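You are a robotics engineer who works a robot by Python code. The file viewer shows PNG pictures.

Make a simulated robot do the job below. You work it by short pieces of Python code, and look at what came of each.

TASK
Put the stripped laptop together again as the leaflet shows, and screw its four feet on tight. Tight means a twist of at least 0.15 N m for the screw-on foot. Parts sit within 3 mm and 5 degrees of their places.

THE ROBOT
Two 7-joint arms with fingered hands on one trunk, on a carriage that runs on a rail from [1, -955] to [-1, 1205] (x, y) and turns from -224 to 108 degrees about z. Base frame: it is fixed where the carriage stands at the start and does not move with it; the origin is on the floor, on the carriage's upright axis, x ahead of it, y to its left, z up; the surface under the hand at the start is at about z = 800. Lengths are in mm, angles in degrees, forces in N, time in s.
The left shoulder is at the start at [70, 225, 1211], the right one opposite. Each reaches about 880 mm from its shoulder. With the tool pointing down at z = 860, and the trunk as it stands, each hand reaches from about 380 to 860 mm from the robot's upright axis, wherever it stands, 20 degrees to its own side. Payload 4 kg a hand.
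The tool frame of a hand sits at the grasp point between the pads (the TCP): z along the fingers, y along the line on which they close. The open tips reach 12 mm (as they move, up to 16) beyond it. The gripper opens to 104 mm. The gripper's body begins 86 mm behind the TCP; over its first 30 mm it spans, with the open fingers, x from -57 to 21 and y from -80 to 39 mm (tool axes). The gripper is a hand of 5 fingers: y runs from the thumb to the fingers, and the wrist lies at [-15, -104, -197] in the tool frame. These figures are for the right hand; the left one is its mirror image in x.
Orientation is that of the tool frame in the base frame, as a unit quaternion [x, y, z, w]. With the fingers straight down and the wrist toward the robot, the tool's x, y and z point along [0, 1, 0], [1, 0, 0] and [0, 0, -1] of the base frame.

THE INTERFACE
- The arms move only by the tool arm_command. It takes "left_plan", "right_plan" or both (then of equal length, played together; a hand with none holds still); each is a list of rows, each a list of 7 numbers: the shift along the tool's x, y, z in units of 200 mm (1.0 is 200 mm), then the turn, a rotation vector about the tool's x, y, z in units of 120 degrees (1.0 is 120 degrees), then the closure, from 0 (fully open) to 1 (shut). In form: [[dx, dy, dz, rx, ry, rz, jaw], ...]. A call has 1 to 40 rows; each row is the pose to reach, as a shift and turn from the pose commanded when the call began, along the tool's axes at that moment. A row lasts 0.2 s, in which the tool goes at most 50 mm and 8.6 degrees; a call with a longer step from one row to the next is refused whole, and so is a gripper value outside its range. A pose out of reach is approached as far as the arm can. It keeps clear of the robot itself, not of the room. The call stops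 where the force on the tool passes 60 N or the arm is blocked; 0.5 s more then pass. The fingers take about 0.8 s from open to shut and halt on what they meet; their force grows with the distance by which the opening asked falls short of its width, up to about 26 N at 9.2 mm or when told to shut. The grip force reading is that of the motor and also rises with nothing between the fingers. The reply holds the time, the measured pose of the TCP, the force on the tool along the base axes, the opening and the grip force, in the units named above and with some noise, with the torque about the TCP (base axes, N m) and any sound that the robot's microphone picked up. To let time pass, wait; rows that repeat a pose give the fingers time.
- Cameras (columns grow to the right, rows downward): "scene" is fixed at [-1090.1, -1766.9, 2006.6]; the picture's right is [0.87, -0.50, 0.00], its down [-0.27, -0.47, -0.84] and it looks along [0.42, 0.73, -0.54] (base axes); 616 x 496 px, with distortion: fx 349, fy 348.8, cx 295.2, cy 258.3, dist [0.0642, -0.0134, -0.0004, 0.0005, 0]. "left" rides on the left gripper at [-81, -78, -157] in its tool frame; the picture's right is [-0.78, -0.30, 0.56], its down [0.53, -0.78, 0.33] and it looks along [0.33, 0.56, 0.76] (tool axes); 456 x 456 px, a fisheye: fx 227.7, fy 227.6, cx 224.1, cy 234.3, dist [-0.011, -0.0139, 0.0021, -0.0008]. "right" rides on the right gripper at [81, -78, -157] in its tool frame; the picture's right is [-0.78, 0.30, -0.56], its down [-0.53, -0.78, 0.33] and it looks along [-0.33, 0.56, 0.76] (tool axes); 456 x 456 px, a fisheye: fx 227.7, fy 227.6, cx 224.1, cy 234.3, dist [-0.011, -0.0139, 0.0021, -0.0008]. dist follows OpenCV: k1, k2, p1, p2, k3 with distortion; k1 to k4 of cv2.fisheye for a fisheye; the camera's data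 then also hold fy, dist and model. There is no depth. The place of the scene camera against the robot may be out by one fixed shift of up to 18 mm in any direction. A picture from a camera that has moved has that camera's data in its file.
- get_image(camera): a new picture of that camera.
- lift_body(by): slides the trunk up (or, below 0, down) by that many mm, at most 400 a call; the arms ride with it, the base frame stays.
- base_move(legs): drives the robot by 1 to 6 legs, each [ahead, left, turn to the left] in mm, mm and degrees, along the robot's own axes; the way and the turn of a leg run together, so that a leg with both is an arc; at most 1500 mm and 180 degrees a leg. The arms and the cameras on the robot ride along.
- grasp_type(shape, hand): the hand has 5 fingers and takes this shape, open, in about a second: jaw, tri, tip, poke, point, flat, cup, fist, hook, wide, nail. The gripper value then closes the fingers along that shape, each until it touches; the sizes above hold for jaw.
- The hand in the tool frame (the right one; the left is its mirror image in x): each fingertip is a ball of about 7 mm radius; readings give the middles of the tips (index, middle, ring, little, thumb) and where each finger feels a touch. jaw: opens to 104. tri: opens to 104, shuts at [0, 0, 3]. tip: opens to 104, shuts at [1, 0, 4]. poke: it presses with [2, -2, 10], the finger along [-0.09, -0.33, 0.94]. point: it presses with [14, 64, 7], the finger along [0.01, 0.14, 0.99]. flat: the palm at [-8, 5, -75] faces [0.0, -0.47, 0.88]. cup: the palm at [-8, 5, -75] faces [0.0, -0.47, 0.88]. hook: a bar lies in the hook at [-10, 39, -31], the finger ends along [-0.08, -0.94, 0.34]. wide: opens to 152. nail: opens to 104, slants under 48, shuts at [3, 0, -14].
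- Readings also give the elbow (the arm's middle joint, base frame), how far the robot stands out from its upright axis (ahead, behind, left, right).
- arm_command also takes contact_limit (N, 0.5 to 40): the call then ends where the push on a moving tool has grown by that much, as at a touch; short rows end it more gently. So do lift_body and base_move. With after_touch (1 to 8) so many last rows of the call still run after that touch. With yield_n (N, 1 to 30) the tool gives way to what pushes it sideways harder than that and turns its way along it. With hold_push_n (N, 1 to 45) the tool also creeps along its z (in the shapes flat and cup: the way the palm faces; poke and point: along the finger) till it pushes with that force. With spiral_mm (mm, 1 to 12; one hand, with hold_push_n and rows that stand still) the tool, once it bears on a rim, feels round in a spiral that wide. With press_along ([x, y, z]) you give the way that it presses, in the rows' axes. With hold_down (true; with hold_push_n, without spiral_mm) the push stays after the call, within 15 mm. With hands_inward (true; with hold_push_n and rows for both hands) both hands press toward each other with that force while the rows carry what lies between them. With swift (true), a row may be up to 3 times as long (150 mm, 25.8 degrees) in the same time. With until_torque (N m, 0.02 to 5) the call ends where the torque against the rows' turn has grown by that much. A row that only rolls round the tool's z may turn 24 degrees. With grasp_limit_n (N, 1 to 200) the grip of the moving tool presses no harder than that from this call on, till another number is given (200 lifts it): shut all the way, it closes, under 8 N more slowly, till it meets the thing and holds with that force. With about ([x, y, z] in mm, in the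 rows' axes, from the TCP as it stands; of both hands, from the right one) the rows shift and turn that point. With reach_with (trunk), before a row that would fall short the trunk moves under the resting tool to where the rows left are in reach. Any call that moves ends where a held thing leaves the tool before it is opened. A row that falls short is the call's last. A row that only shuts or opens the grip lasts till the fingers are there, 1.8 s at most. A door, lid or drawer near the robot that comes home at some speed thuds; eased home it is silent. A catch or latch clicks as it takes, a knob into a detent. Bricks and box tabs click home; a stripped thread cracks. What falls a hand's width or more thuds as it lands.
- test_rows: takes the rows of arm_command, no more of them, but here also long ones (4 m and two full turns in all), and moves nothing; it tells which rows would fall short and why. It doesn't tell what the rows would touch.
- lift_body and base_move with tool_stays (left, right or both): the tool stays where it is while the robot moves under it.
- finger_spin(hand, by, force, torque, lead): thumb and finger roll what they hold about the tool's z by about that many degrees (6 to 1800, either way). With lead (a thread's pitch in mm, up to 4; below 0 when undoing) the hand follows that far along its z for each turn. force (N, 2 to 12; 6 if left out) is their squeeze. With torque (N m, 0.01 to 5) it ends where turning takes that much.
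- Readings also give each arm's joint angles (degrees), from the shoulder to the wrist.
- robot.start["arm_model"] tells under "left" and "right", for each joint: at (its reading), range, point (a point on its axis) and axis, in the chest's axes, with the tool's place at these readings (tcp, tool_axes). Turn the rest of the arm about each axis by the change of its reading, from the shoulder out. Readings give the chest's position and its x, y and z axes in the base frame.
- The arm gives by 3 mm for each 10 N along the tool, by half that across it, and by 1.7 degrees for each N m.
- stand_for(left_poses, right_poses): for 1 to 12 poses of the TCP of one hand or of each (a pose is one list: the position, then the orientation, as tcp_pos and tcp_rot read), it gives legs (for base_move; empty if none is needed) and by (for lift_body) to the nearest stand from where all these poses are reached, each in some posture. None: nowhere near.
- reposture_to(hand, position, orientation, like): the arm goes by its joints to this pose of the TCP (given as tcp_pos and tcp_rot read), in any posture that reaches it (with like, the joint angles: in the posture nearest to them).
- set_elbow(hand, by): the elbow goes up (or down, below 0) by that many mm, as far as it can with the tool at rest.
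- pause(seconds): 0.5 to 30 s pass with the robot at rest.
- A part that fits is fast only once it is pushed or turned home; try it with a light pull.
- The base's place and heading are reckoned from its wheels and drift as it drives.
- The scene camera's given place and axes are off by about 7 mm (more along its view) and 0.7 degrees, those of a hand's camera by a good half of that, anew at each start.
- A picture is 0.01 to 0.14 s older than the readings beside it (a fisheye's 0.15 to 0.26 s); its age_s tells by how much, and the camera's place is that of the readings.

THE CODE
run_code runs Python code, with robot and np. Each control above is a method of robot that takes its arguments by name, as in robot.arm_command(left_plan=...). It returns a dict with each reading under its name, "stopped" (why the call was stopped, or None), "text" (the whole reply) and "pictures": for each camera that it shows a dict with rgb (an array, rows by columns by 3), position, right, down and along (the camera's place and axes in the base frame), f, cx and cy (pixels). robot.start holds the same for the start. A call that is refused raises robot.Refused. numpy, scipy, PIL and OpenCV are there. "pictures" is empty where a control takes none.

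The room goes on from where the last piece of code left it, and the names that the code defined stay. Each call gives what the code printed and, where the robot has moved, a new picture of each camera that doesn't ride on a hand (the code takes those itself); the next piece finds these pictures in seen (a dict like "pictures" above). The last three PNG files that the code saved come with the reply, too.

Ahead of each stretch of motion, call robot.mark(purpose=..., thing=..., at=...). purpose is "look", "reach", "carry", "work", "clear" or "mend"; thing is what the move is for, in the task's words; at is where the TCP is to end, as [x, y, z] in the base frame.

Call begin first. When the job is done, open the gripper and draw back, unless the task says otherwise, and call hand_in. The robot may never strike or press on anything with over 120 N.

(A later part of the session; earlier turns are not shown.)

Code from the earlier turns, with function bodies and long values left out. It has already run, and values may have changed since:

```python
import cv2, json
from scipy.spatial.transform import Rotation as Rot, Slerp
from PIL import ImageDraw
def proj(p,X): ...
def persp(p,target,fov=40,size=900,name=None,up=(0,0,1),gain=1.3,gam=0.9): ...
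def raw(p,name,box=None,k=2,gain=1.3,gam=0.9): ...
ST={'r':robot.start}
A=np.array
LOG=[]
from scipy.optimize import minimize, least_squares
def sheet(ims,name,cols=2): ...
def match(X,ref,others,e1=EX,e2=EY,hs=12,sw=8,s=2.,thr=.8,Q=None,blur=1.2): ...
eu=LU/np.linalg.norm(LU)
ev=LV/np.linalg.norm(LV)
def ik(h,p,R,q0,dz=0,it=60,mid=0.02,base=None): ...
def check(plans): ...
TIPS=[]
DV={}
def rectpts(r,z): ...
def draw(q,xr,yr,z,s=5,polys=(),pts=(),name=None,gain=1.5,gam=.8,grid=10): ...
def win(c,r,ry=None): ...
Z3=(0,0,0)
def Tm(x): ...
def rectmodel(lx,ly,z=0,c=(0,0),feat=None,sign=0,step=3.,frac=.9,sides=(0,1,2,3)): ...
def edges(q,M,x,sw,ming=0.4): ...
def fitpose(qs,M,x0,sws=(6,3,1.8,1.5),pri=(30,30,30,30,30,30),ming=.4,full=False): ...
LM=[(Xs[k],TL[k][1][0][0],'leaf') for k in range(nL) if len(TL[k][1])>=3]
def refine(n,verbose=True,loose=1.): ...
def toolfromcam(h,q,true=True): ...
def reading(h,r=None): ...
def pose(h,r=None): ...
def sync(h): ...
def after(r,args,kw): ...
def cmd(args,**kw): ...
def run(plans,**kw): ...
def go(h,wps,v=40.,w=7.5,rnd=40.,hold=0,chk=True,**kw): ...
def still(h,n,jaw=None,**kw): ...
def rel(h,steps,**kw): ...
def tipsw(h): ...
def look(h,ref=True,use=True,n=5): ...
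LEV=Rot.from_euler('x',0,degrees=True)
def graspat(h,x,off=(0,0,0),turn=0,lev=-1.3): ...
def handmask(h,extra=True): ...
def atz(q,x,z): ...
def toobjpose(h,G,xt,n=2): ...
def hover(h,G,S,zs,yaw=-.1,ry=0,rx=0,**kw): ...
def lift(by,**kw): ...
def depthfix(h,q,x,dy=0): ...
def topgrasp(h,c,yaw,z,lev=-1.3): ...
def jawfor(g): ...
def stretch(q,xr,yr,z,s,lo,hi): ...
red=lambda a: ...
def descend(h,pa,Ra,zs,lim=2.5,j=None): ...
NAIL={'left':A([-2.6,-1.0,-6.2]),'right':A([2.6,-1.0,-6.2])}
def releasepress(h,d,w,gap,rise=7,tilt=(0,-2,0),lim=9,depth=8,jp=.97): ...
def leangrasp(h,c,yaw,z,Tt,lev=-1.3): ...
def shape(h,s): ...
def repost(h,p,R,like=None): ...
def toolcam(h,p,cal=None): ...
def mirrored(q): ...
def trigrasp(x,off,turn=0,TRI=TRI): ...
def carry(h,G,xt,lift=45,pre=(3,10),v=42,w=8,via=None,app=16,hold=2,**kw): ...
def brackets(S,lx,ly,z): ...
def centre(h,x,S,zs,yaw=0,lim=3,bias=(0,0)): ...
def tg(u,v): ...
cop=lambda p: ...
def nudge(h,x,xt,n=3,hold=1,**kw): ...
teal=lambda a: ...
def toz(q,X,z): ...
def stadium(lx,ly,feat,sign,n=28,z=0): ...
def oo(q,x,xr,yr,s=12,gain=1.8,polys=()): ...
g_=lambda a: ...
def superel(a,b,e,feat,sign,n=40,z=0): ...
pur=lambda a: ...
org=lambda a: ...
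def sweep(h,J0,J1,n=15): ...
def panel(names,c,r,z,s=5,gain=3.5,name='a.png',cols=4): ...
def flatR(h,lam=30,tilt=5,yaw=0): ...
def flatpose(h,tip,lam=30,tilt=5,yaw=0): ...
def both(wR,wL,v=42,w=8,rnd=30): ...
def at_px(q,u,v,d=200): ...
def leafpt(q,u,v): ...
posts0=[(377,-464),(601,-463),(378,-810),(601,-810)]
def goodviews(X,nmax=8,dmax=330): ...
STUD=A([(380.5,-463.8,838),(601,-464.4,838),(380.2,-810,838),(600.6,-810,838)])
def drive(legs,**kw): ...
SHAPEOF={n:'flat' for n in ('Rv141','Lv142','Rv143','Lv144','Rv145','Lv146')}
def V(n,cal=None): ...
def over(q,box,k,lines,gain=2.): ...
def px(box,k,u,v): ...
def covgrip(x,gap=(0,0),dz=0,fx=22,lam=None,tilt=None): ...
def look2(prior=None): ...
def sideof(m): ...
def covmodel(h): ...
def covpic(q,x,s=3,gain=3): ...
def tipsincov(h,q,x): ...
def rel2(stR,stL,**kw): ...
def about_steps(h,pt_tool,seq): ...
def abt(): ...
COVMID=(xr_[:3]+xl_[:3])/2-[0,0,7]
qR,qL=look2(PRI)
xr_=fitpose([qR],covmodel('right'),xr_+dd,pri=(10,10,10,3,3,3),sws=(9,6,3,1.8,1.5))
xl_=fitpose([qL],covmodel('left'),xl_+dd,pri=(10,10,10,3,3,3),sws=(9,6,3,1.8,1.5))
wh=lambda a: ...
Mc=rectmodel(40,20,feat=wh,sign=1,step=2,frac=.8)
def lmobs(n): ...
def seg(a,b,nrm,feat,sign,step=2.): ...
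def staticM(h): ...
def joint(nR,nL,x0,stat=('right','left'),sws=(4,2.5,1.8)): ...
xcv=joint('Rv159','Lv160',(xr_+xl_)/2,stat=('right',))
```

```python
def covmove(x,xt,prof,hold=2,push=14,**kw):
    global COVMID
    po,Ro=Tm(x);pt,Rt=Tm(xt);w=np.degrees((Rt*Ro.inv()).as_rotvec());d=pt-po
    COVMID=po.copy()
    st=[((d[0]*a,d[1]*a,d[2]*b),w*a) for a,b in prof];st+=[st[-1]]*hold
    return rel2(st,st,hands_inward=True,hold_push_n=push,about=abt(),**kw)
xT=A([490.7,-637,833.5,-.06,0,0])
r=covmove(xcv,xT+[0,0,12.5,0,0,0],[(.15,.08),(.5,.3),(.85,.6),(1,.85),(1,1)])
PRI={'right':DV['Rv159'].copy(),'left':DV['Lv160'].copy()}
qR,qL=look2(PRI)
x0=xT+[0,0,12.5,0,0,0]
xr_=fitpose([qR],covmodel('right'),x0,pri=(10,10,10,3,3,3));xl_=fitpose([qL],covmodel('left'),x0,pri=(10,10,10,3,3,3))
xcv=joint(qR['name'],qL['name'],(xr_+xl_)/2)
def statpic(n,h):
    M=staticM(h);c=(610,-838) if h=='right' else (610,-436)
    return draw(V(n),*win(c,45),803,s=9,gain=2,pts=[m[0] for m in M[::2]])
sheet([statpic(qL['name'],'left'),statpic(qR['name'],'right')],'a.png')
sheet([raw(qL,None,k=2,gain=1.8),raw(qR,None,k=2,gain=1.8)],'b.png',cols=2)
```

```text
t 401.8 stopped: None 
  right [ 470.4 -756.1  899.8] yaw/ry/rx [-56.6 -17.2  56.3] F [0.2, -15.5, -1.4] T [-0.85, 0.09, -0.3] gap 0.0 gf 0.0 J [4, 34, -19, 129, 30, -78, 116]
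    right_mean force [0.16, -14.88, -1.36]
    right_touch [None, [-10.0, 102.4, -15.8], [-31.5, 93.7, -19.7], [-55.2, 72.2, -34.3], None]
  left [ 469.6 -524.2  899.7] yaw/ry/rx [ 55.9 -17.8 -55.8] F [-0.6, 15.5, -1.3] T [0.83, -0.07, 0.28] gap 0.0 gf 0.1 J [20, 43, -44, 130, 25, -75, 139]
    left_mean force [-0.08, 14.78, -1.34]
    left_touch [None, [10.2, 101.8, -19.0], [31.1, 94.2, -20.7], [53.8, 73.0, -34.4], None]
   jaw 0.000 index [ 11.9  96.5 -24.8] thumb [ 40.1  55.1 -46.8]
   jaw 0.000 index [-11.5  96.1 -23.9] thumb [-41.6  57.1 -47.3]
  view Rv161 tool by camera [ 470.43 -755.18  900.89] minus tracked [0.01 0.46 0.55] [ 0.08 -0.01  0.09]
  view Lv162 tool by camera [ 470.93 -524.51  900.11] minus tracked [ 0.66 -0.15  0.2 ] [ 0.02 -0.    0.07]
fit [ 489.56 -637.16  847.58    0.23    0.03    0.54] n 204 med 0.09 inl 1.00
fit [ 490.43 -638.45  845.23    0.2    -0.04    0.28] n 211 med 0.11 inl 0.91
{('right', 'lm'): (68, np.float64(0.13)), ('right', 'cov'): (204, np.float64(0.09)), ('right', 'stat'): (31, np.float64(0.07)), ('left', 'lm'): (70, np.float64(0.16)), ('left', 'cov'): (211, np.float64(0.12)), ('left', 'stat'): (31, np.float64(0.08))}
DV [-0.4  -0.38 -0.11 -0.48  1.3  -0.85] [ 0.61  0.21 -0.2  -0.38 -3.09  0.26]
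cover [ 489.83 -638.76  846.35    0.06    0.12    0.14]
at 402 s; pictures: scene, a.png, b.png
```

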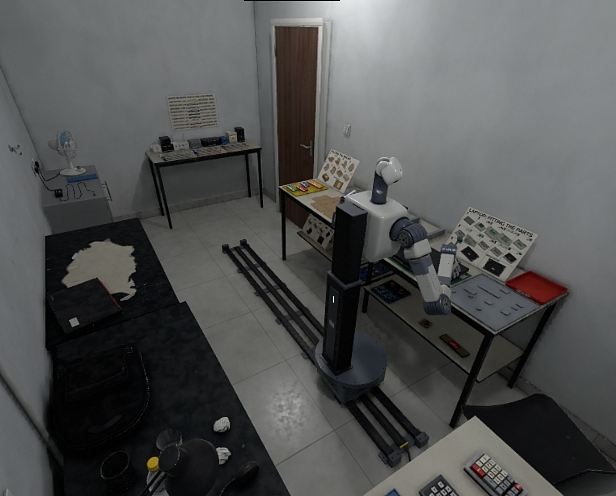

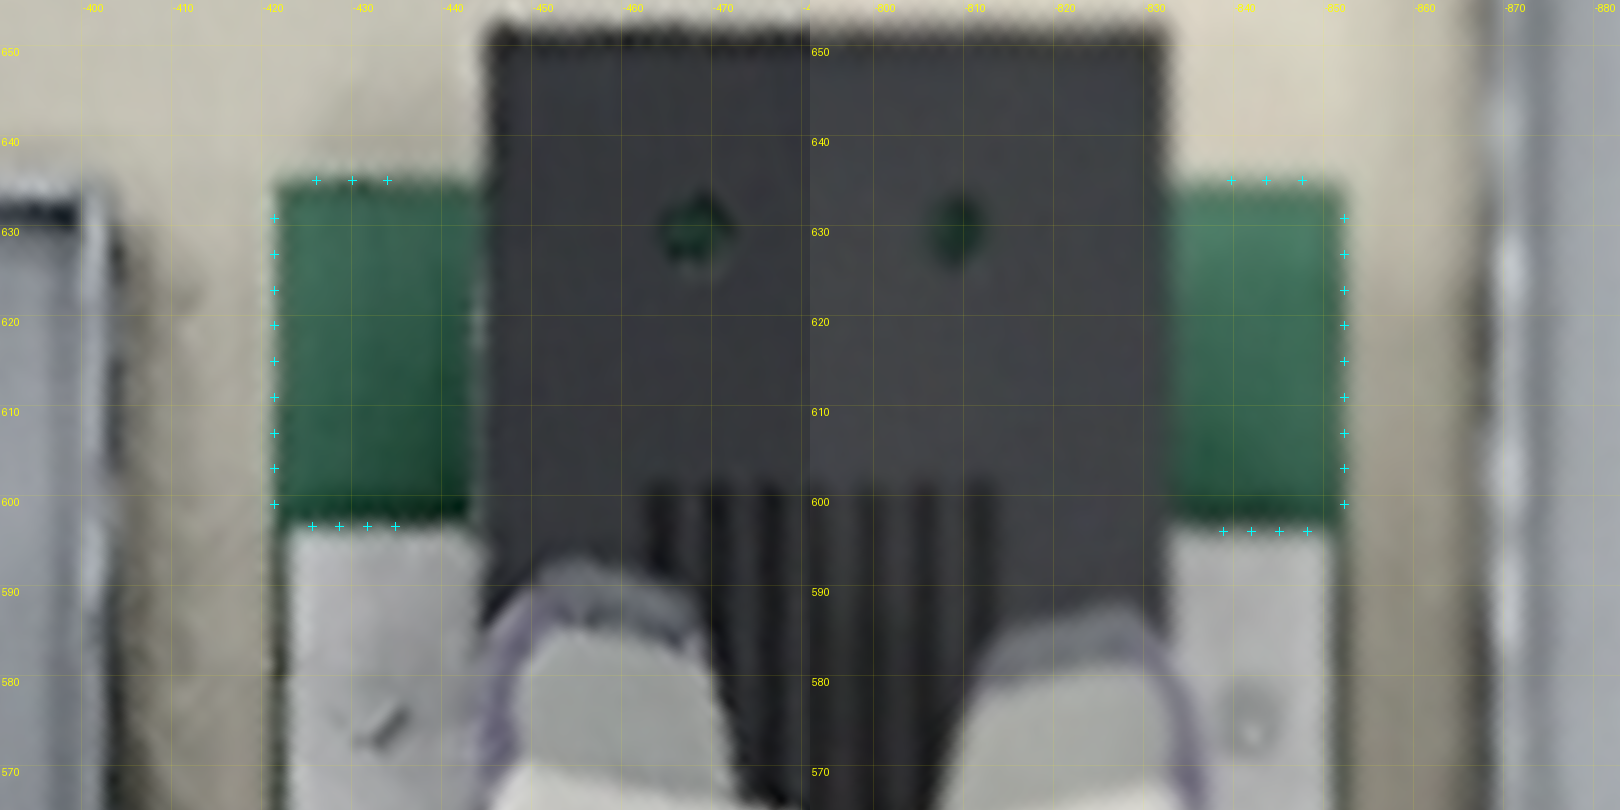

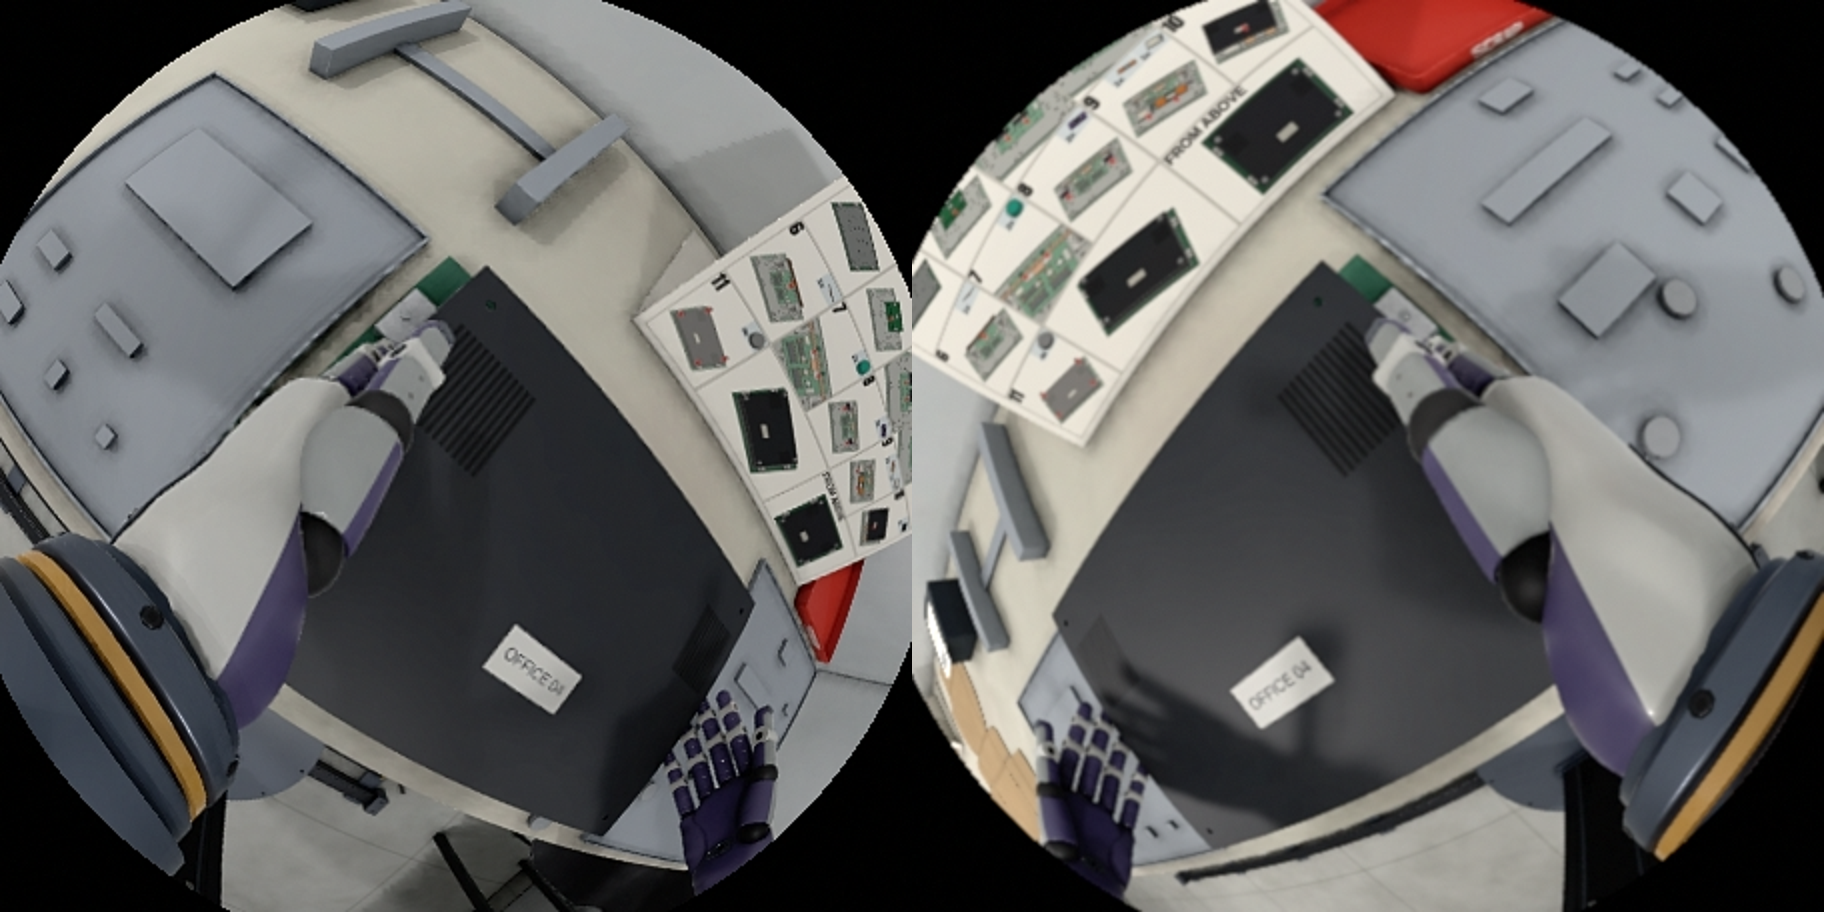

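```python
r=covmove(xcv,xT+[0,0,4.5,0,0,0],[(.7,.1),(1,.3),(1,.5),(1,.75),(1,1)],hold=3)
def covlook(x0):
    global PRI,qR,qL
    qR,qL=look2(PRI)
    a=fitpose([qR],covmodel('right'),x0,pri=(10,10,10,3,3,3));b=fitpose([qL],covmodel('left'),x0,pri=(10,10,10,3,3,3))
    x=joint(qR['name'],qL['name'],(a+b)/2)
    PRI={'right':DV[qR['name']].copy(),'left':DV[qL['name']].copy()}
    qR=dict(V(qR['name']),name=qR['name']);qL=dict(V(qL['name']),name=qL['name'])
    ims=[]
    for q,cs in ((qL,[(110,173),(110,-173),(-110,-173)]),(qR,[(110,-173),(110,173),(-110,173)])):
        for c in cs: ims.append(oo(q,x,*win(c,22),s=9,gain=3))
    sheet(ims,'a.png',cols=3)
    print('right',tipsincov('right',qR,x)[1:4].round(1).tolist());print('left',tipsincov('left',qL,x)[1:4].round(1).tolist())
    return x
xcv=covlook(xT+[0,0,4.5,0,0,0])
```

```text
t 404.0 stopped: None 
  right [ 471.8 -754.2  891.1] yaw/ry/rx [-56.4 -16.8  56.6] F [-0.2, -12.4, -1.2] T [-0.66, 0.11, -0.29] gap 0.0 gf 0.0 J [3, 33, -19, 128, 30, -76, 115]
    right_mean force [-0.01, -14.09, -1.29]
    right_touch [None, [-10.2, 103.0, -16.2], [-31.8, 85.4, -26.7], [-53.9, 72.9, -32.7], None]
  left [ 472.4 -521.7  891.5] yaw/ry/rx [ 56.  -17.8 -55.8] F [0.6, 14.7, -0.9] T [0.75, -0.05, 0.23] gap 0.0 gf 0.1 J [19, 43, -44, 129, 24, -73, 138]
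    left_mean force [0.3, 14.39, -0.98]
    left_touch [None, [10.2, 103.1, -15.8], [32.0, 93.8, -20.4], [54.2, 72.7, -34.9], None]
   jaw 0.000 index [ 12.2  96.3 -24.2] thumb [ 40.1  55.1 -46.8]
   jaw 0.000 index [-11.5  96.1 -23.9] thumb [-41.6  57.1 -47.3]
  view Rv163 tool by camera [ 469.61 -752.7   891.64] minus tracked [-1.1   0.75  0.27] [ 0.07 -0.01 -0.01]
  view Lv164 tool by camera [ 472.25 -522.91  892.18] minus tracked [-0.08 -0.61  0.34] [-0.05  0.   -0.06]
fit [ 488.94 -634.57  838.66    0.06    0.07    0.34] n 202 med 0.13 inl 0.98
fit [ 489.85 -635.79  838.68    0.24   -0.15    0.69] n 207 med 0.14 inl 0.79
{('right', 'lm'): (62, np.float64(0.16)), ('right', 'cov'): (202, np.float64(0.15)), ('right', 'stat'): (31, np.float64(0.08)), ('left', 'lm'): (72, np.float64(0.16)), ('left', 'cov'): (209, np.float64(0.19)), ('left', 'stat'): (31, np.float64(0.07))}
DV [-0.2  -0.39 -0.28 -0.6  -1.29 -2.09] [ 0.5   0.25 -0.1  -0.9  -3.51  0.64]
cover [ 489.94 -636.31  838.33    0.01   -0.22    0.41]
right [[21.3, -198.4, -4.2], [-2.7, -200.7, -9.6], [-35.4, -198.5, -3.4]]
left [[24.5, 196.2, -8.4], [0.8, 196.5, -13.2], [-32.1, 195.6, -6.3]]
at 404 s; pictures: scene, a.png
```

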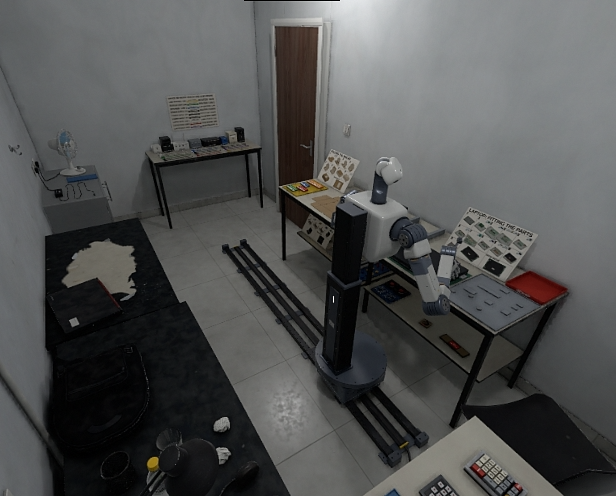

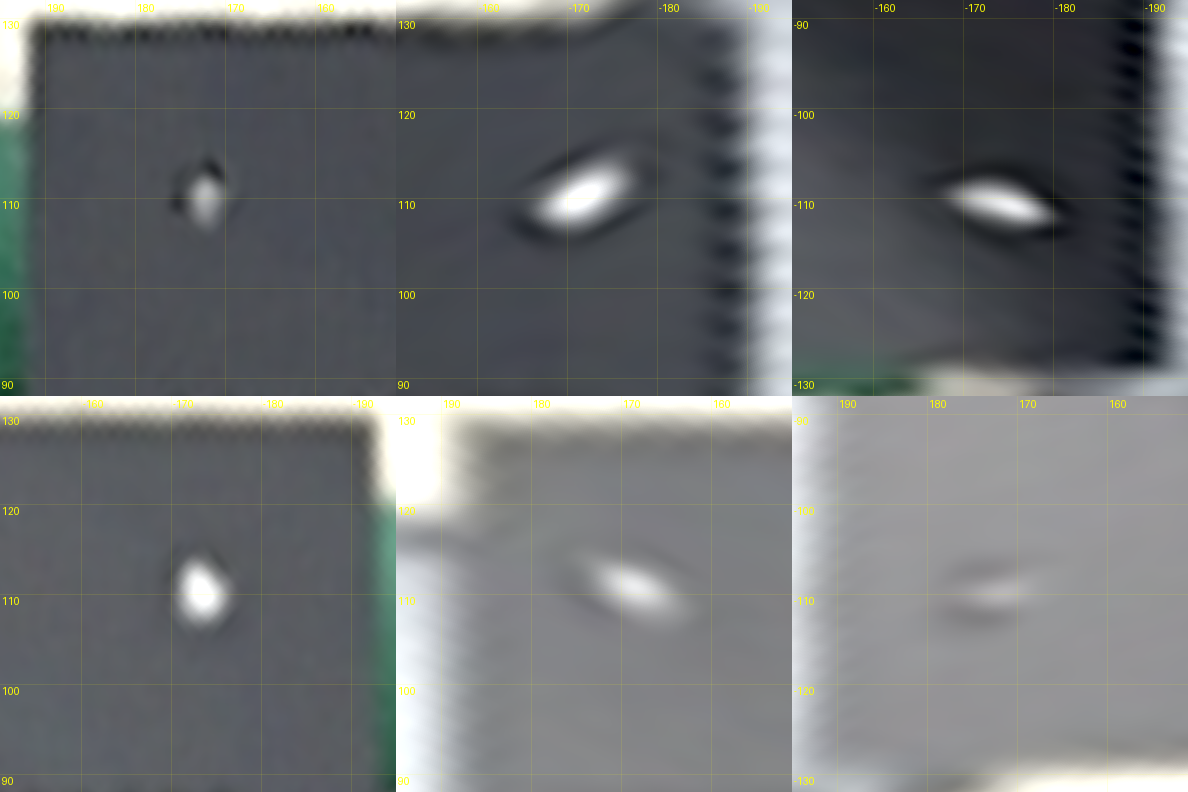

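```python
xt=xcv.copy();xt[2]-=6.2;xt[4]=0;xt[5]=0.1
r=covmove(xcv,xt,[(.5,.35),(1,.7),(1,1)],hold=3,push=12)
xcv=covlook(xt)
```

```text
t 405.7 stopped: None 
  right [ 471.3 -754.8  887.8] yaw/ry/rx [-56.5 -17.2  56.1] F [-0.7, -11.9, 1.4] T [-0.78, 0.0, -0.3] gap 0.0 gf 0.0 J [3, 33, -20, 128, 29, -76, 115]
    right_mean force [-0.7, -10.89, 1.29]
    right_touch [None, [-9.9, 101.8, -16.7], [-32.2, 94.8, -20.1], [-53.0, 73.1, -33.7], None]
  left [ 473.3 -521.6  885.8] yaw/ry/rx [ 55.9 -17.6 -56. ] F [0.1, 11.9, 0.5] T [0.82, -0.02, 0.26] gap 0.0 gf 0.0 J [18, 43, -44, 128, 24, -71, 138]
    left_mean force [0.34, 12.27, 1.37]
    left_touch [None, [10.4, 102.5, -16.3], [32.5, 94.0, -19.8], [53.7, 72.9, -33.5], None]
   jaw 0.000 index [ 12.2  96.3 -24.2] thumb [ 40.1  55.1 -46.8]
   jaw 0.000 index [-11.5  96.1 -23.9] thumb [-41.6  57.1 -47.3]
  view Rv165 tool by camera [ 469.83 -754.26  888.1 ] minus tracked [-0.74  0.27  0.15] [ 0.02 -0.02 -0.05]
  view Lv166 tool by camera [ 472.09 -522.37  885.65] minus tracked [-0.6  -0.39 -0.07] [-0.06 -0.04 -0.03]
fit [ 490.96 -641.41  836.32   -0.42    0.51   -0.35] n 202 med 0.10 inl 0.88
fit [ 489.63 -632.84  835.37   -0.1     0.87    0.11] n 209 med 0.14 inl 0.80
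{('right', 'lm'): (62, np.float64(0.16)), ('right', 'cov'): (202, np.float64(0.13)), ('right', 'stat'): (31, np.float64(0.07)), ('left', 'lm'): (68, np.float64(0.16)), ('left', 'cov'): (182, np.float64(0.13)), ('left', 'stat'): (31, np.float64(0.07))}
DV [ 0.02 -0.52 -0.27 -2.57  0.69 -2.09] [ 0.49  0.16 -0.1  -0.19 -2.76 -0.14]
cover [ 489.54 -638.28  836.81   -0.29    0.78   -0.3 ]
right [[22.3, -196.7, -6.3], [-2.3, -197.7, -11.9], [-33.8, -196.4, -5.9]]
left [[24.1, 197.5, -9.8], [1.4, 198.3, -14.6], [-32.5, 196.8, -8.8]]
at 406 s; pictures: scene, a.png
```

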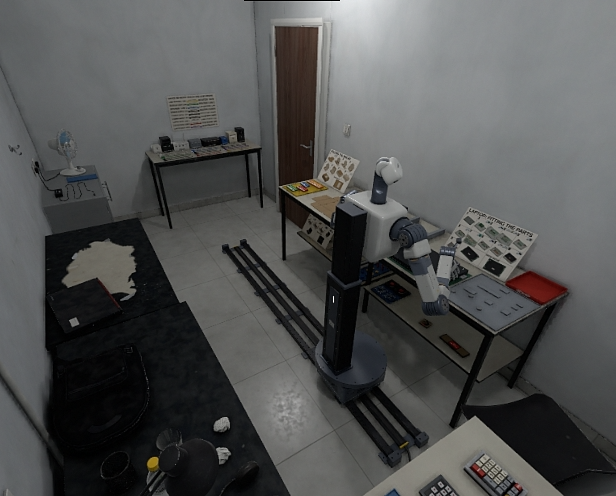

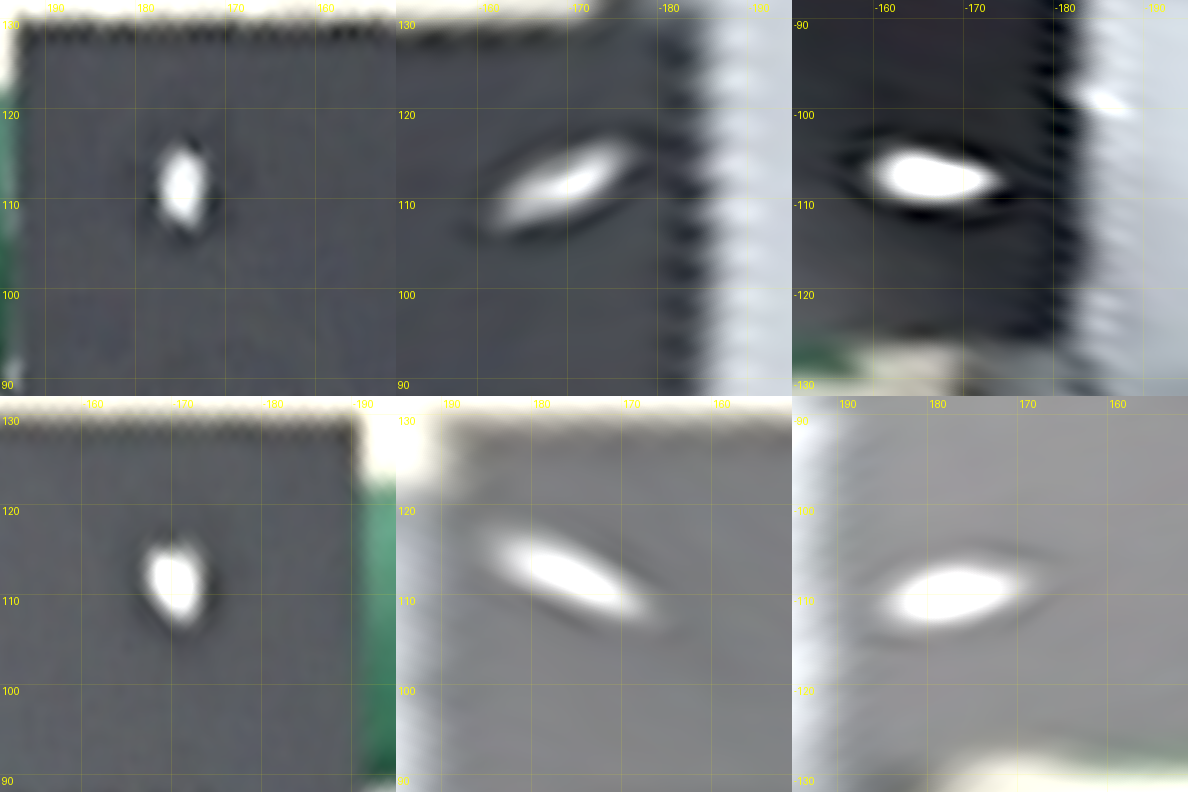

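```python
for n,h in (('Rv165','right'),('Lv166','left')): DV[n]=DV['Rv161' if h=='right' else 'Lv162'].copy()
x0=A([490.3,-637,833.5,0,0,0])
a=fitpose([V('Rv165')],covmodel('right'),x0,pri=(10,10,10,3,3,3),sws=(3,2,1.5));b=fitpose([V('Lv166')],covmodel('left'),x0,pri=(10,10,10,3,3,3),sws=(3,2,1.5))
xcv=joint('Rv165','Lv166',(a+b)/2,sws=(2.5,2,1.8))
FEET=[(413,-901),(458,-972),(408,-1058),(348,-785)]
for c in FEET: print(c,goodviews((*c,808),14,300))
```

```text
fit [ 489.76 -640.04  834.68   -0.33    0.33   -0.5 ] n 202 med 0.10 inl 0.88
fit [ 489.05 -633.7   836.15   -0.24    0.92    0.02] n 209 med 0.13 inl 0.80
{('right', 'lm'): (62, np.float64(0.11)), ('right', 'cov'): (202, np.float64(0.1)), ('right', 'stat'): (31, np.float64(0.08)), ('left', 'lm'): (70, np.float64(0.13)), ('left', 'cov'): (210, np.float64(0.24)), ('left', 'stat'): (31, np.float64(0.04))}
DV [-0.19 -0.38 -0.23 -1.87  1.26 -0.72] [ 0.65  0.4   0.    1.16 -2.94 -1.79]
cover [ 490.12 -637.77  835.33   -0.3     0.49   -0.24]
(413, -901) (['Rv47', 'Rv34', 'Rv46', 'Rv86', 'Rv85', 'Rv32', 'Rv45', 'Rv111', 'Rv113', 'Rv109', 'Rv115', 'Rv37', 'Rv38', 'Rv36'], [153, 167, 176, 179, 190, 195, 219, 239, 242, 248, 248, 262, 262, 262])
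(458, -972) (['Rv47', 'Rv130', 'Rv46', 'Rv34', 'Rv129', 'Rv128', 'Rv32', 'Rv45', 'Rv85', 'Rv81', 'Rv80', 'Rv165', 'Rv163', 'Rv108'], [159, 176, 183, 186, 192, 194, 208, 209, 236, 251, 262, 291, 292, 298])
(408, -1058) (['Rv81', 'Rv47', 'Rv80', 'Rv46', 'Rv108', 'Rv32', 'Rv106'], [176, 187, 190, 209, 219, 222, 230])
(348, -785) (['Rv73', 'Rv72', 'Rv71', 'Rv74', 'Rv86', 'Rv115', 'Rv85', 'Rv113', 'Rv109', 'Rv111', 'LI', 'Rv34', 'Rv133', 'Rv135'], [141, 141, 161, 172, 175, 186, 187, 187, 188, 188, 190, 217, 232, 232])
at 406 s; pictures: none, as the robot has not moved
```

```python
sheet([covpic(V('Rv165'),x0,s=2.1),covpic(V('Lv166'),x0,s=2.1),covpic(V('Rv163'),A([489.94,-636.31,838.33,0.01,-0.22,0.41]),s=2.1),covpic(V('Lv164'),A([489.94,-636.31,838.33,0.01,-0.22,0.41]),s=2.1)],'a.png',cols=2)
ims=[]
for c,vs_ in zip(FEET,[['Rv47','Rv34','Rv86','Rv111'],['Rv47','Rv130','Rv85','Rv81'],['Rv81','Rv47','Rv108','Rv32'],['Rv73','Rv86','Rv115','Rv133']]):
    for n in vs_:
        im=persp(V(n),(*c,808),fov=np.degrees(2*np.arctan(22/np.linalg.norm(V(n)['position']-A((*c,808))))),size=330,gain=1.7);ImageDraw.Draw(im).text((3,3),n+str(V(n)['position'].round()),fill='red');ims.append(im)
sheet(ims,'b.png',cols=4)
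```

```text
at 406 s; pictures: a.png, b.png
```

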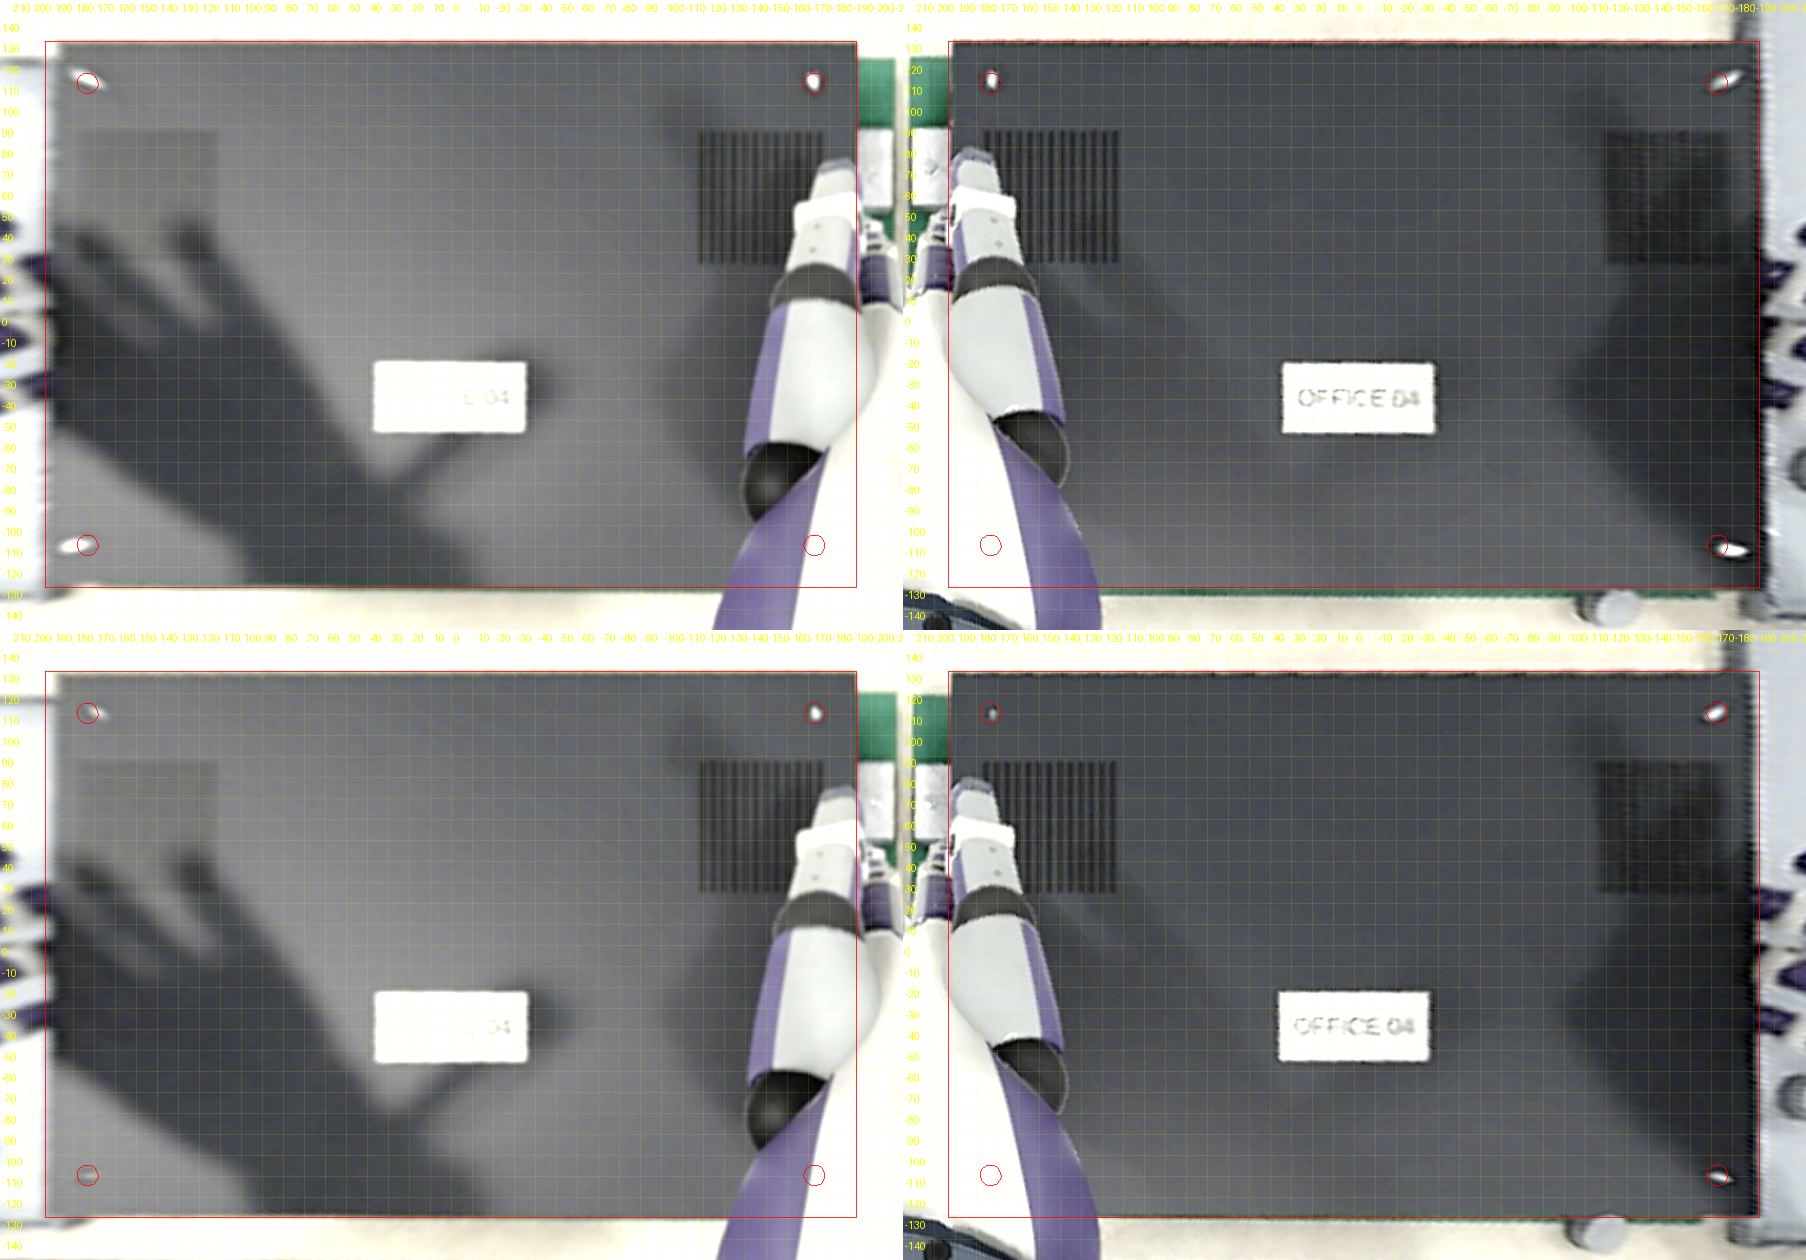

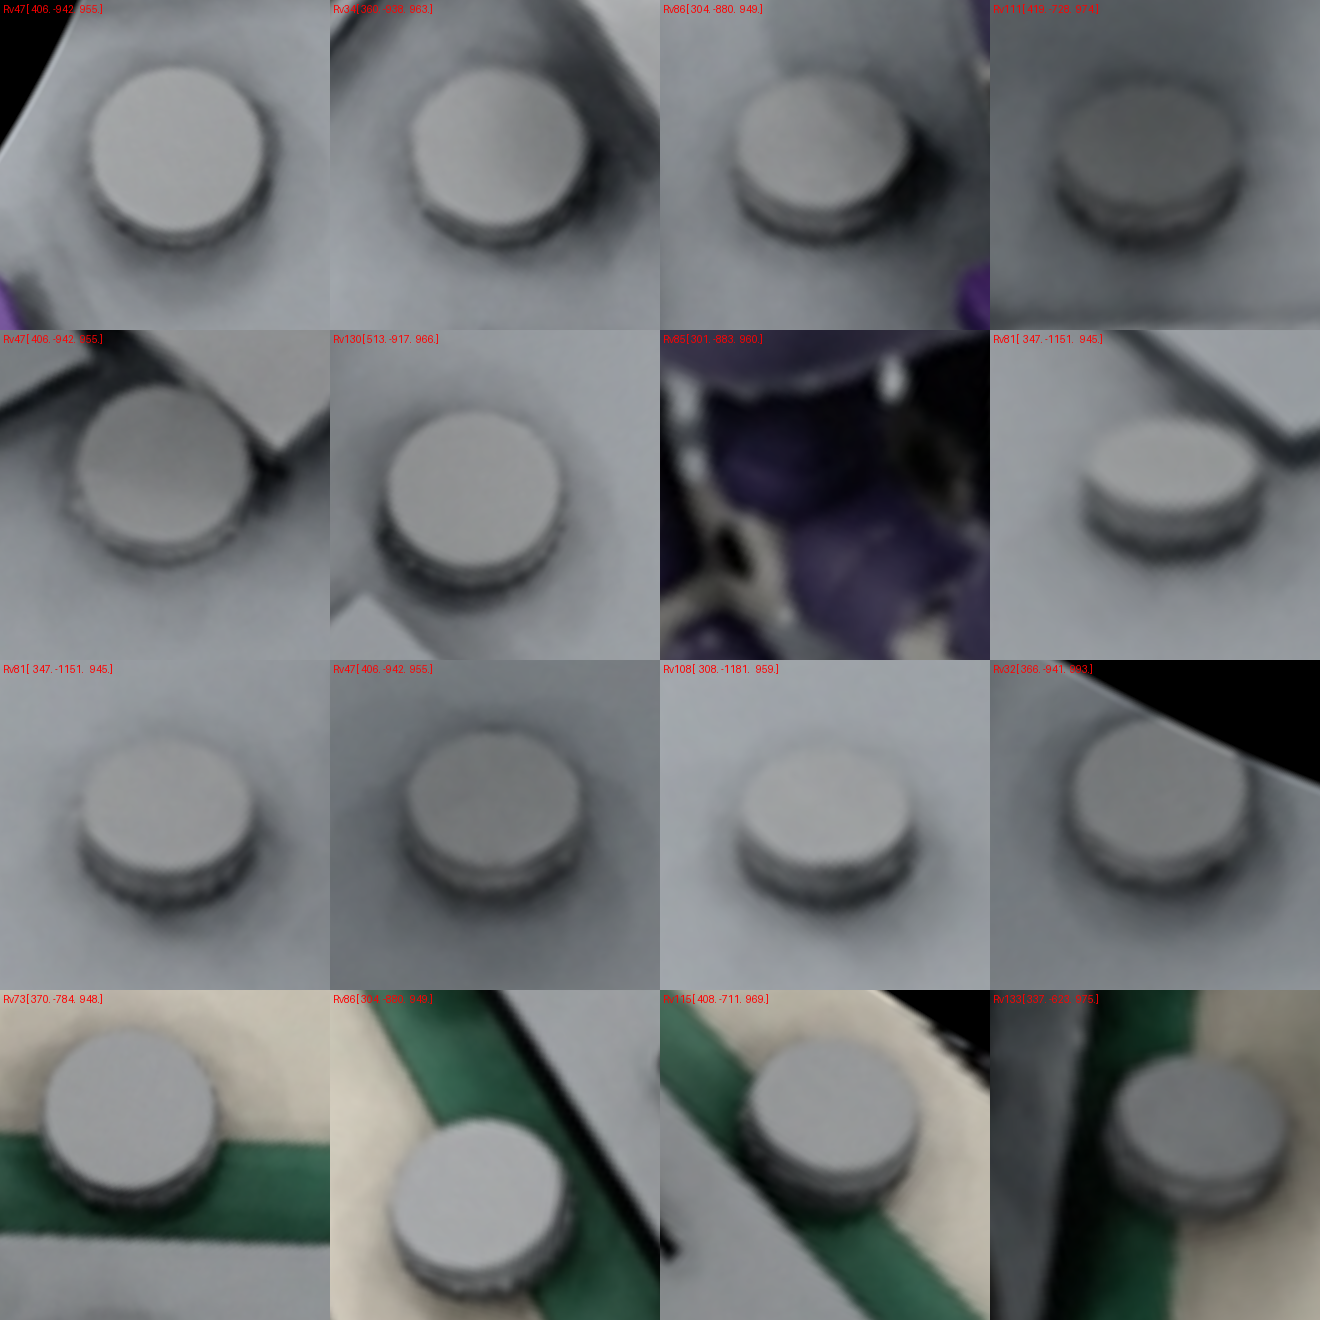

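```python
import re
seen_=set()
for t in LOG:
    for h in ('right',):
        m=re.search(h+r'_shape: (\w+)',t);g=re.search(h+r'_finger_gap: ([-\d.]+)',t);f_=re.search(h+r'_fingertips: (.*)',t);gf=re.search(h+r'_grasp_force: ([-\d.]+)',t)
        if m and m.group(1) in('nail','tip'):
            key=(m.group(1),int(float(g.group(1))/3))
            if key not in seen_: seen_.add(key);print(m.group(1),g.group(1),gf.group(1),f_.group(1))
print(NAIL,LEV)
print(sorted([(round(t[2],2),t[3]) for t in TIPS if t[0]=='right' and t[1]=='nail' and t[4]<1.5])[::4])
```

```text
nail 26.3 0.1 [[2.1, 18.1, -14.4], [-8.8, -3.6, -47.3], [-25.0, -6.4, -55.5], [-36.5, -7.5, -62.3], [2.6, -22.4, -14.5]]
nail 21.7 0.0 [[3.6, 18.3, -12.5], [-8.8, -3.6, -47.3], [-25.0, -6.4, -55.5], [-35.8, -7.6, -61.2], [1.7, -18.1, -14.6]]
nail 7.8 5.6 [[3.4, 9.9, -13.7], [-7.9, -4.5, -55.4], [-25.8, -6.7, -62.1], [-36.2, -7.7, -67.5], [3.3, -13.1, -15.6]]
nail 9.8 0.1 [[4.1, 10.6, -12.6], [-8.1, -4.2, -47.7], [-25.2, -6.9, -55.0], [-35.8, -9.1, -62.0], [3.2, -13.0, -14.9]]
nail 3.6 0.1 [[2.8, 11.1, -12.2], [-9.4, -4.0, -47.2], [-25.2, -6.9, -55.0], [-37.0, -7.9, -61.6], [2.2, -10.2, -15.0]]
nail 32.3 0.0 [[1.8, 23.5, -14.5], [-9.0, -4.1, -46.7], [-25.4, -6.5, -55.5], [-36.1, -7.8, -61.9], [1.2, -24.5, -14.7]]
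nail 17.5 6.2 [[2.9, 16.2, -14.6], [-8.3, -4.4, -55.1], [-24.6, -7.9, -63.1], [-35.3, -6.8, -67.9], [2.3, -17.4, -15.0]]
nail 18.1 5.8 [[3.3, 14.6, -14.3], [-9.2, -2.0, -59.6], [-25.6, -5.7, -65.2], [-37.2, -6.0, -69.7], [1.7, -17.1, -14.6]]
nail 27.4 0.1 [[2.7, 21.4, -12.9], [-9.3, -3.2, -47.6], [-24.9, -6.3, -55.0], [-36.4, -8.3, -62.8], [2.6, -22.4, -14.6]]
nail 91.6 0.0 [[-0.2, 59.1, 2.3], [-8.5, -3.4, -46.7], [-25.1, -6.8, -54.9], [-35.9, -8.2, -62.4], [1.0, -58.3, 2.4]]
{'left': array([-2.6, -1. , -6.2]), 'right': array([ 2.6, -1. , -6.2])} Rotation.from_matrix(array([[1., 0., 0.],
                            [0., 1., 0.],
                            [0., 0., 1.]]))
[(0.0, 91.6), (0.7, 32.2), (0.75, 25.0), (0.78, 23.9), (0.95, 5.6), (0.97, 3.6)]
at 406 s; pictures: none, as the robot has not moved
```

```python
print([ (j['range']) for j in robot.start['arm_model']['right']['joints']] if 'joints' in robot.start['arm_model']['right'] else robot.start['arm_model']['right'])
J0=A(ST['r']['right_joint angles'])
for nm,c,z in [('F1',FEET[0],805),('F2',FEET[1],805),('F3',FEET[2],805),('F4',FEET[3],802)]+[('S%d'%i,STUD[i][:2],836) for i in range(4)]:
    s=nm+' '
    for yaw in (-90,-30,0,30,60,90):
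        p,R=topgrasp('right',c,yaw,z)
        try:
            o=ik('right',p,R,A([20,45,-35,115,35,-55,70.]));s+=' | %d: %s %s'%(yaw,np.round(o[0]).astype(int).tolist(),np.round(o[1],0) if np.ndim(o[1])==0 else '')
        except Exception as e: s+=' | %d err %s'%(yaw,e)
    print(s)
```

```text
{'at': [-3.97, 145.95, -33.38, 128.26, 35.3, 0.65, 98.48], 'range': [[-66.0, 170.0], [-23.0, 147.0], [-147.0, 147.0], [2.0, 144.0], [-164.0, 164.0], [-115.0, 115.0], [-172.0, 172.0]], 'point': [[70.0, -155.0, 0.0], [70.0, -225.0, 0.0], [75.8, -282.1, 84.3], [105.7, -424.5, 273.7], [178.3, -440.1, 200.4], [309.2, -442.5, 26.7], [342.3, -442.5, -17.3]], 'axis': [[0.0, -1.0, 0.0], [-0.9976, 0.0, 0.0692], [0.0573, -0.5599, 0.8266], [0.5812, 0.6919, 0.4283], [0.6018, -0.0113, -0.7985], [0.7909, 0.1474, 0.594], [0.6005, 0.0, -0.7996]], 'slides': [False, False, False, False, False, False, False], 'tcp': [413.4, -427.5, -170.8], 'tool_axes': [[0.0, 1.0, 0.0], [1.0, 0.0, -0.0016], [-0.0016, 0.0, -1.0]]}
F1  | -90: [1, -12, 0, 112, -53, -104, 71] 0.0 | -30: [5, 53, -40, 127, 4, -85, 83] 0.0 | 0: [5, 66, -42, 126, 14, -56, 64] 0.0 | 30: [13, 73, -48, 119, 42, -33, 23] 0.0 | 60: [21, 72, -51, 109, 89, -37, -41] 0.0 | 90: [24, 62, -45, 99, 100, -64, -76] 0.0
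F2  | -90: [9, 14, -9, 104, -25, -114, 86] 0.0 | -30: [9, 60, -37, 117, 14, -73, 79] 0.0 | 0: [8, 71, -39, 114, 27, -45, 54] 0.0 | 30: [19, 75, -49, 106, 68, -29, -3] 0.0 | 60: [17, 67, -37, 94, 99, -49, -59] 0.0 | 90: [28, 59, -41, 82, 103, -74, -88] 0.0
F3  | -90: [10, 55, -31, 111, 19, -108, 119] 0.0 | -30: [-8, 80, -31, 118, 16, -55, 91] 0.0 | 0: [-3, 89, -41, 112, 21, -24, 69] 0.0 | 30: [5, 88, -45, 102, 108, -16, -40] 0.0 | 60: [-6, 73, -16, 90, 112, -53, -76] 0.0 | 90: [15, 66, -28, 79, 108, -78, -99] 0.0
F4  | -90: [-11, -19, -19, 116, -63, -110, 83] 0.0 | -30: [-14, 18, -32, 132, -28, -93, 60] 0.0 | 0: [2, 48, -51, 135, -4, -77, 65] 0.0 | 30: [8, 60, -53, 133, 15, -53, 41] 0.0 | 60: [21, 65, -60, 126, 51, -39, -4] 0.0 | 90: [29, 60, -61, 117, 83, -51, -51] 0.0
S0  | -90: [15, -22, -41, 66, -52, -114, 119] 193.0 | -30: [11, -22, -61, 88, -42, -109, 77] 9.0 | 0: [19, -10, -68, 100, -22, -100, 62] 0.0 | 30: [36, 3, -79, 106, 6, -85, 55] 0.0 | 60: [43, 10, -79, 105, 28, -67, 27] 0.0 | 90: [50, 10, -80, 97, 58, -58, -12] 0.0
S1  | -90: [60, -20, -43, 20, -4, -113, 136] 272.0 | -30: [60, -21, -79, 43, 17, -87, 96] 0.0 | 0: [58, -9, -78, 61, 18, -74, 72] 0.0 | 30: [57, -2, -75, 65, 31, -58, 40] 0.0 | 60: [60, -1, -74, 57, 61, -49, -7] 0.0 | 90: [64, -10, -68, 34, 87, -60, -61] 0.0
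S2  | -90: [-4, -20, -13, 117, -64, -111, 75] 0.0 | -30: [-1, 30, -36, 134, -14, -102, 68] 0.0 | 0: [11, 54, -50, 136, 7, -77, 66] 0.0 | 30: [15, 65, -50, 133, 27, -52, 37] 0.0 | 60: [26, 68, -57, 124, 64, -42, -12] 0.0 | 90: [31, 62, -56, 114, 91, -57, -55] 0.0
S3  | -90: [36, -9, -12, 69, -40, -111, 92] 0.0 | -30: [41, 30, -55, 94, 12, -88, 76] 0.0 | 0: [41, 39, -55, 97, 26, -67, 50] 0.0 | 30: [44, 43, -56, 91, 52, -51, 10] 0.0 | 60: [48, 40, -55, 79, 82, -56, -39] 0.0 | 90: [54, 32, -55, 61, 95, -75, -76] 0.0
at 406 s; pictures: none, as the robot has not moved
```

```python
sync('right');sync('left')
pr,Rr=pose('right');pl_,Rl=pose('left')
pH,RH=topgrasp('right',FEET[0],40,862)
robot.mark(purpose='clear',thing='cover',at=[float(v) for v in pr+[0,-22,30]])
stR=[((0,-8,0),Z3),((0,-17,2),Z3),((0,-23,14),Z3),((0,-28,34),Z3)]
stL=[((0,8,0),Z3),((0,17,2),Z3),((0,26,10),Z3),((0,42,22),Z3)]
r=rel2(stR,stL)
sync('right');sync('left');pr,Rr=pose('right');pl_,Rl=pose('left')
robot.mark(purpose='reach',thing='foot',at=[float(v) for v in topgrasp('right',FEET[0],40,805)[0]])
mid=Slerp([0,1],Rot.concatenate([Rr,RH]))(.5)
PL=both([((pr+pH)/2+[0,0,18],mid),(pH,RH)],[(A([470,-365,920.]),Rl)],v=40,w=8,rnd=40)
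for h in PL: PL[h]=PL[h]+[PL[h][-1]]
check(PL)
T_=A(ST['r']['right_fingertips']);print(len(PL['right']),[int((p+R.apply(T_))[:,2].min()) for p,R,j in PL['right']])
r=run(PL)
r=shape('right','nail')
qR=look('right',ref=False,use=False);refine(qR['name'],loose=3);qR=dict(V(qR['name']),name=qR['name'])
qL=look('left',ref=False,use=False);SHAPEOF[qL['name']]='flat';refine(qL['name'],loose=3);qL=dict(V(qL['name']),name=qL['name'])
sheet([raw(qL,None,k=2,gain=1.8),raw(qR,None,k=2,gain=1.8)],'a.png',cols=2)
```

```text
! tracked [ 472.7  -479.99  907.73] read [ 470.9 -486.8  906.1]
   ! tracked [ 470.56 -782.53  921.95] read [ 471.3 -774.3  919.8]
t 407.0 stopped: None 
  right [ 471.3 -774.3  919.8] yaw/ry/rx [-56.2 -16.6  58. ] F [-0.3, -0.6, -0.2] T [-0.01, 0.03, -0.02] gap 0.0 gf 0.1 J [4, 37, -15, 130, 37, -78, 114]
  left [ 470.9 -486.8  906.1] yaw/ry/rx [ 55.3 -16.8 -58.2] F [0.7, 0.6, 0.0] T [-0.01, 0.03, -0.04] gap 0.0 gf 0.0 J [16, 51, -39, 130, 32, -66, 136]
   jaw 0.000 index [ 12.2  96.3 -24.2] thumb [ 40.1  55.1 -46.8]
   jaw 0.000 index [-11.5  96.1 -23.9] thumb [-41.6  57.1 -47.3]
18 [854, 859, 864, 869, 875, 880, 884, 888, 891, 893, 894, 893, 891, 887, 882, 878, 875, 875]
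   ! tracked [ 415.54 -902.26  855.82] read [ 415.3 -905.9  856.2]
t 410.8 stopped: None 
  right [ 415.3 -905.9  856.2] yaw/ry/rx [40.4 -0.9  1. ] F [-0.8, -1.0, 0.8] T [0.02, 0.0, -0.04] gap 0.0 gf 0.1 J [1, 75, -26, 122, 66, -40, -4]
  left [ 469.3 -363.5  922.6] yaw/ry/rx [ 55.4 -16.8 -58.2] F [-0.4, 0.8, -0.3] T [-0.01, 0.04, -0.01] gap 0.0 gf 0.1 J [6, 78, -29, 127, 53, -42, 129]
   jaw 0.000 index [ 12.2  96.3 -24.2] thumb [ 40.1  55.1 -46.8]
   jaw 0.000 index [-11.5  96.1 -23.9] thumb [-41.6  57.1 -47.3]
t 411.7 stopped: None 
  right [ 415.4 -905.8  856.3] yaw/ry/rx [40.2 -0.8  1. ] F [-0.1, 0.2, -0.6] T [0.0, -0.03, -0.01] gap 92.8 gf 0.0 J [1, 75, -26, 122, 66, -40, -4]
[[1.1, 59.5, 2.6], [-8.9, -2.3, -44.8], [-25.4, -7.0, -50.1], [-37.7, -7.9, -56.1], [10.2, -52.5, 4.5]]
  view Rv167 tool by camera [ 414.63 -905.39  856.97] minus tracked [-0.92 -3.13  1.15] [0.07 0.11 0.17]
refine Rv167 [-0.2   0.07  0.05  1.99  3.72  0.71] n 52 base 3 med 0.18 base med 1.71
  view Lv168 tool by camera [ 469.95 -364.04  923.12] minus tracked [-0.05  0.96  3.12] [-0.03  0.11  0.07]
refine Lv168 [ 0.48  0.2  -0.13  0.67 -2.76  1.77] n 41 base 0 med 0.18 base med None
at 414 s; pictures: scene, a.png
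```

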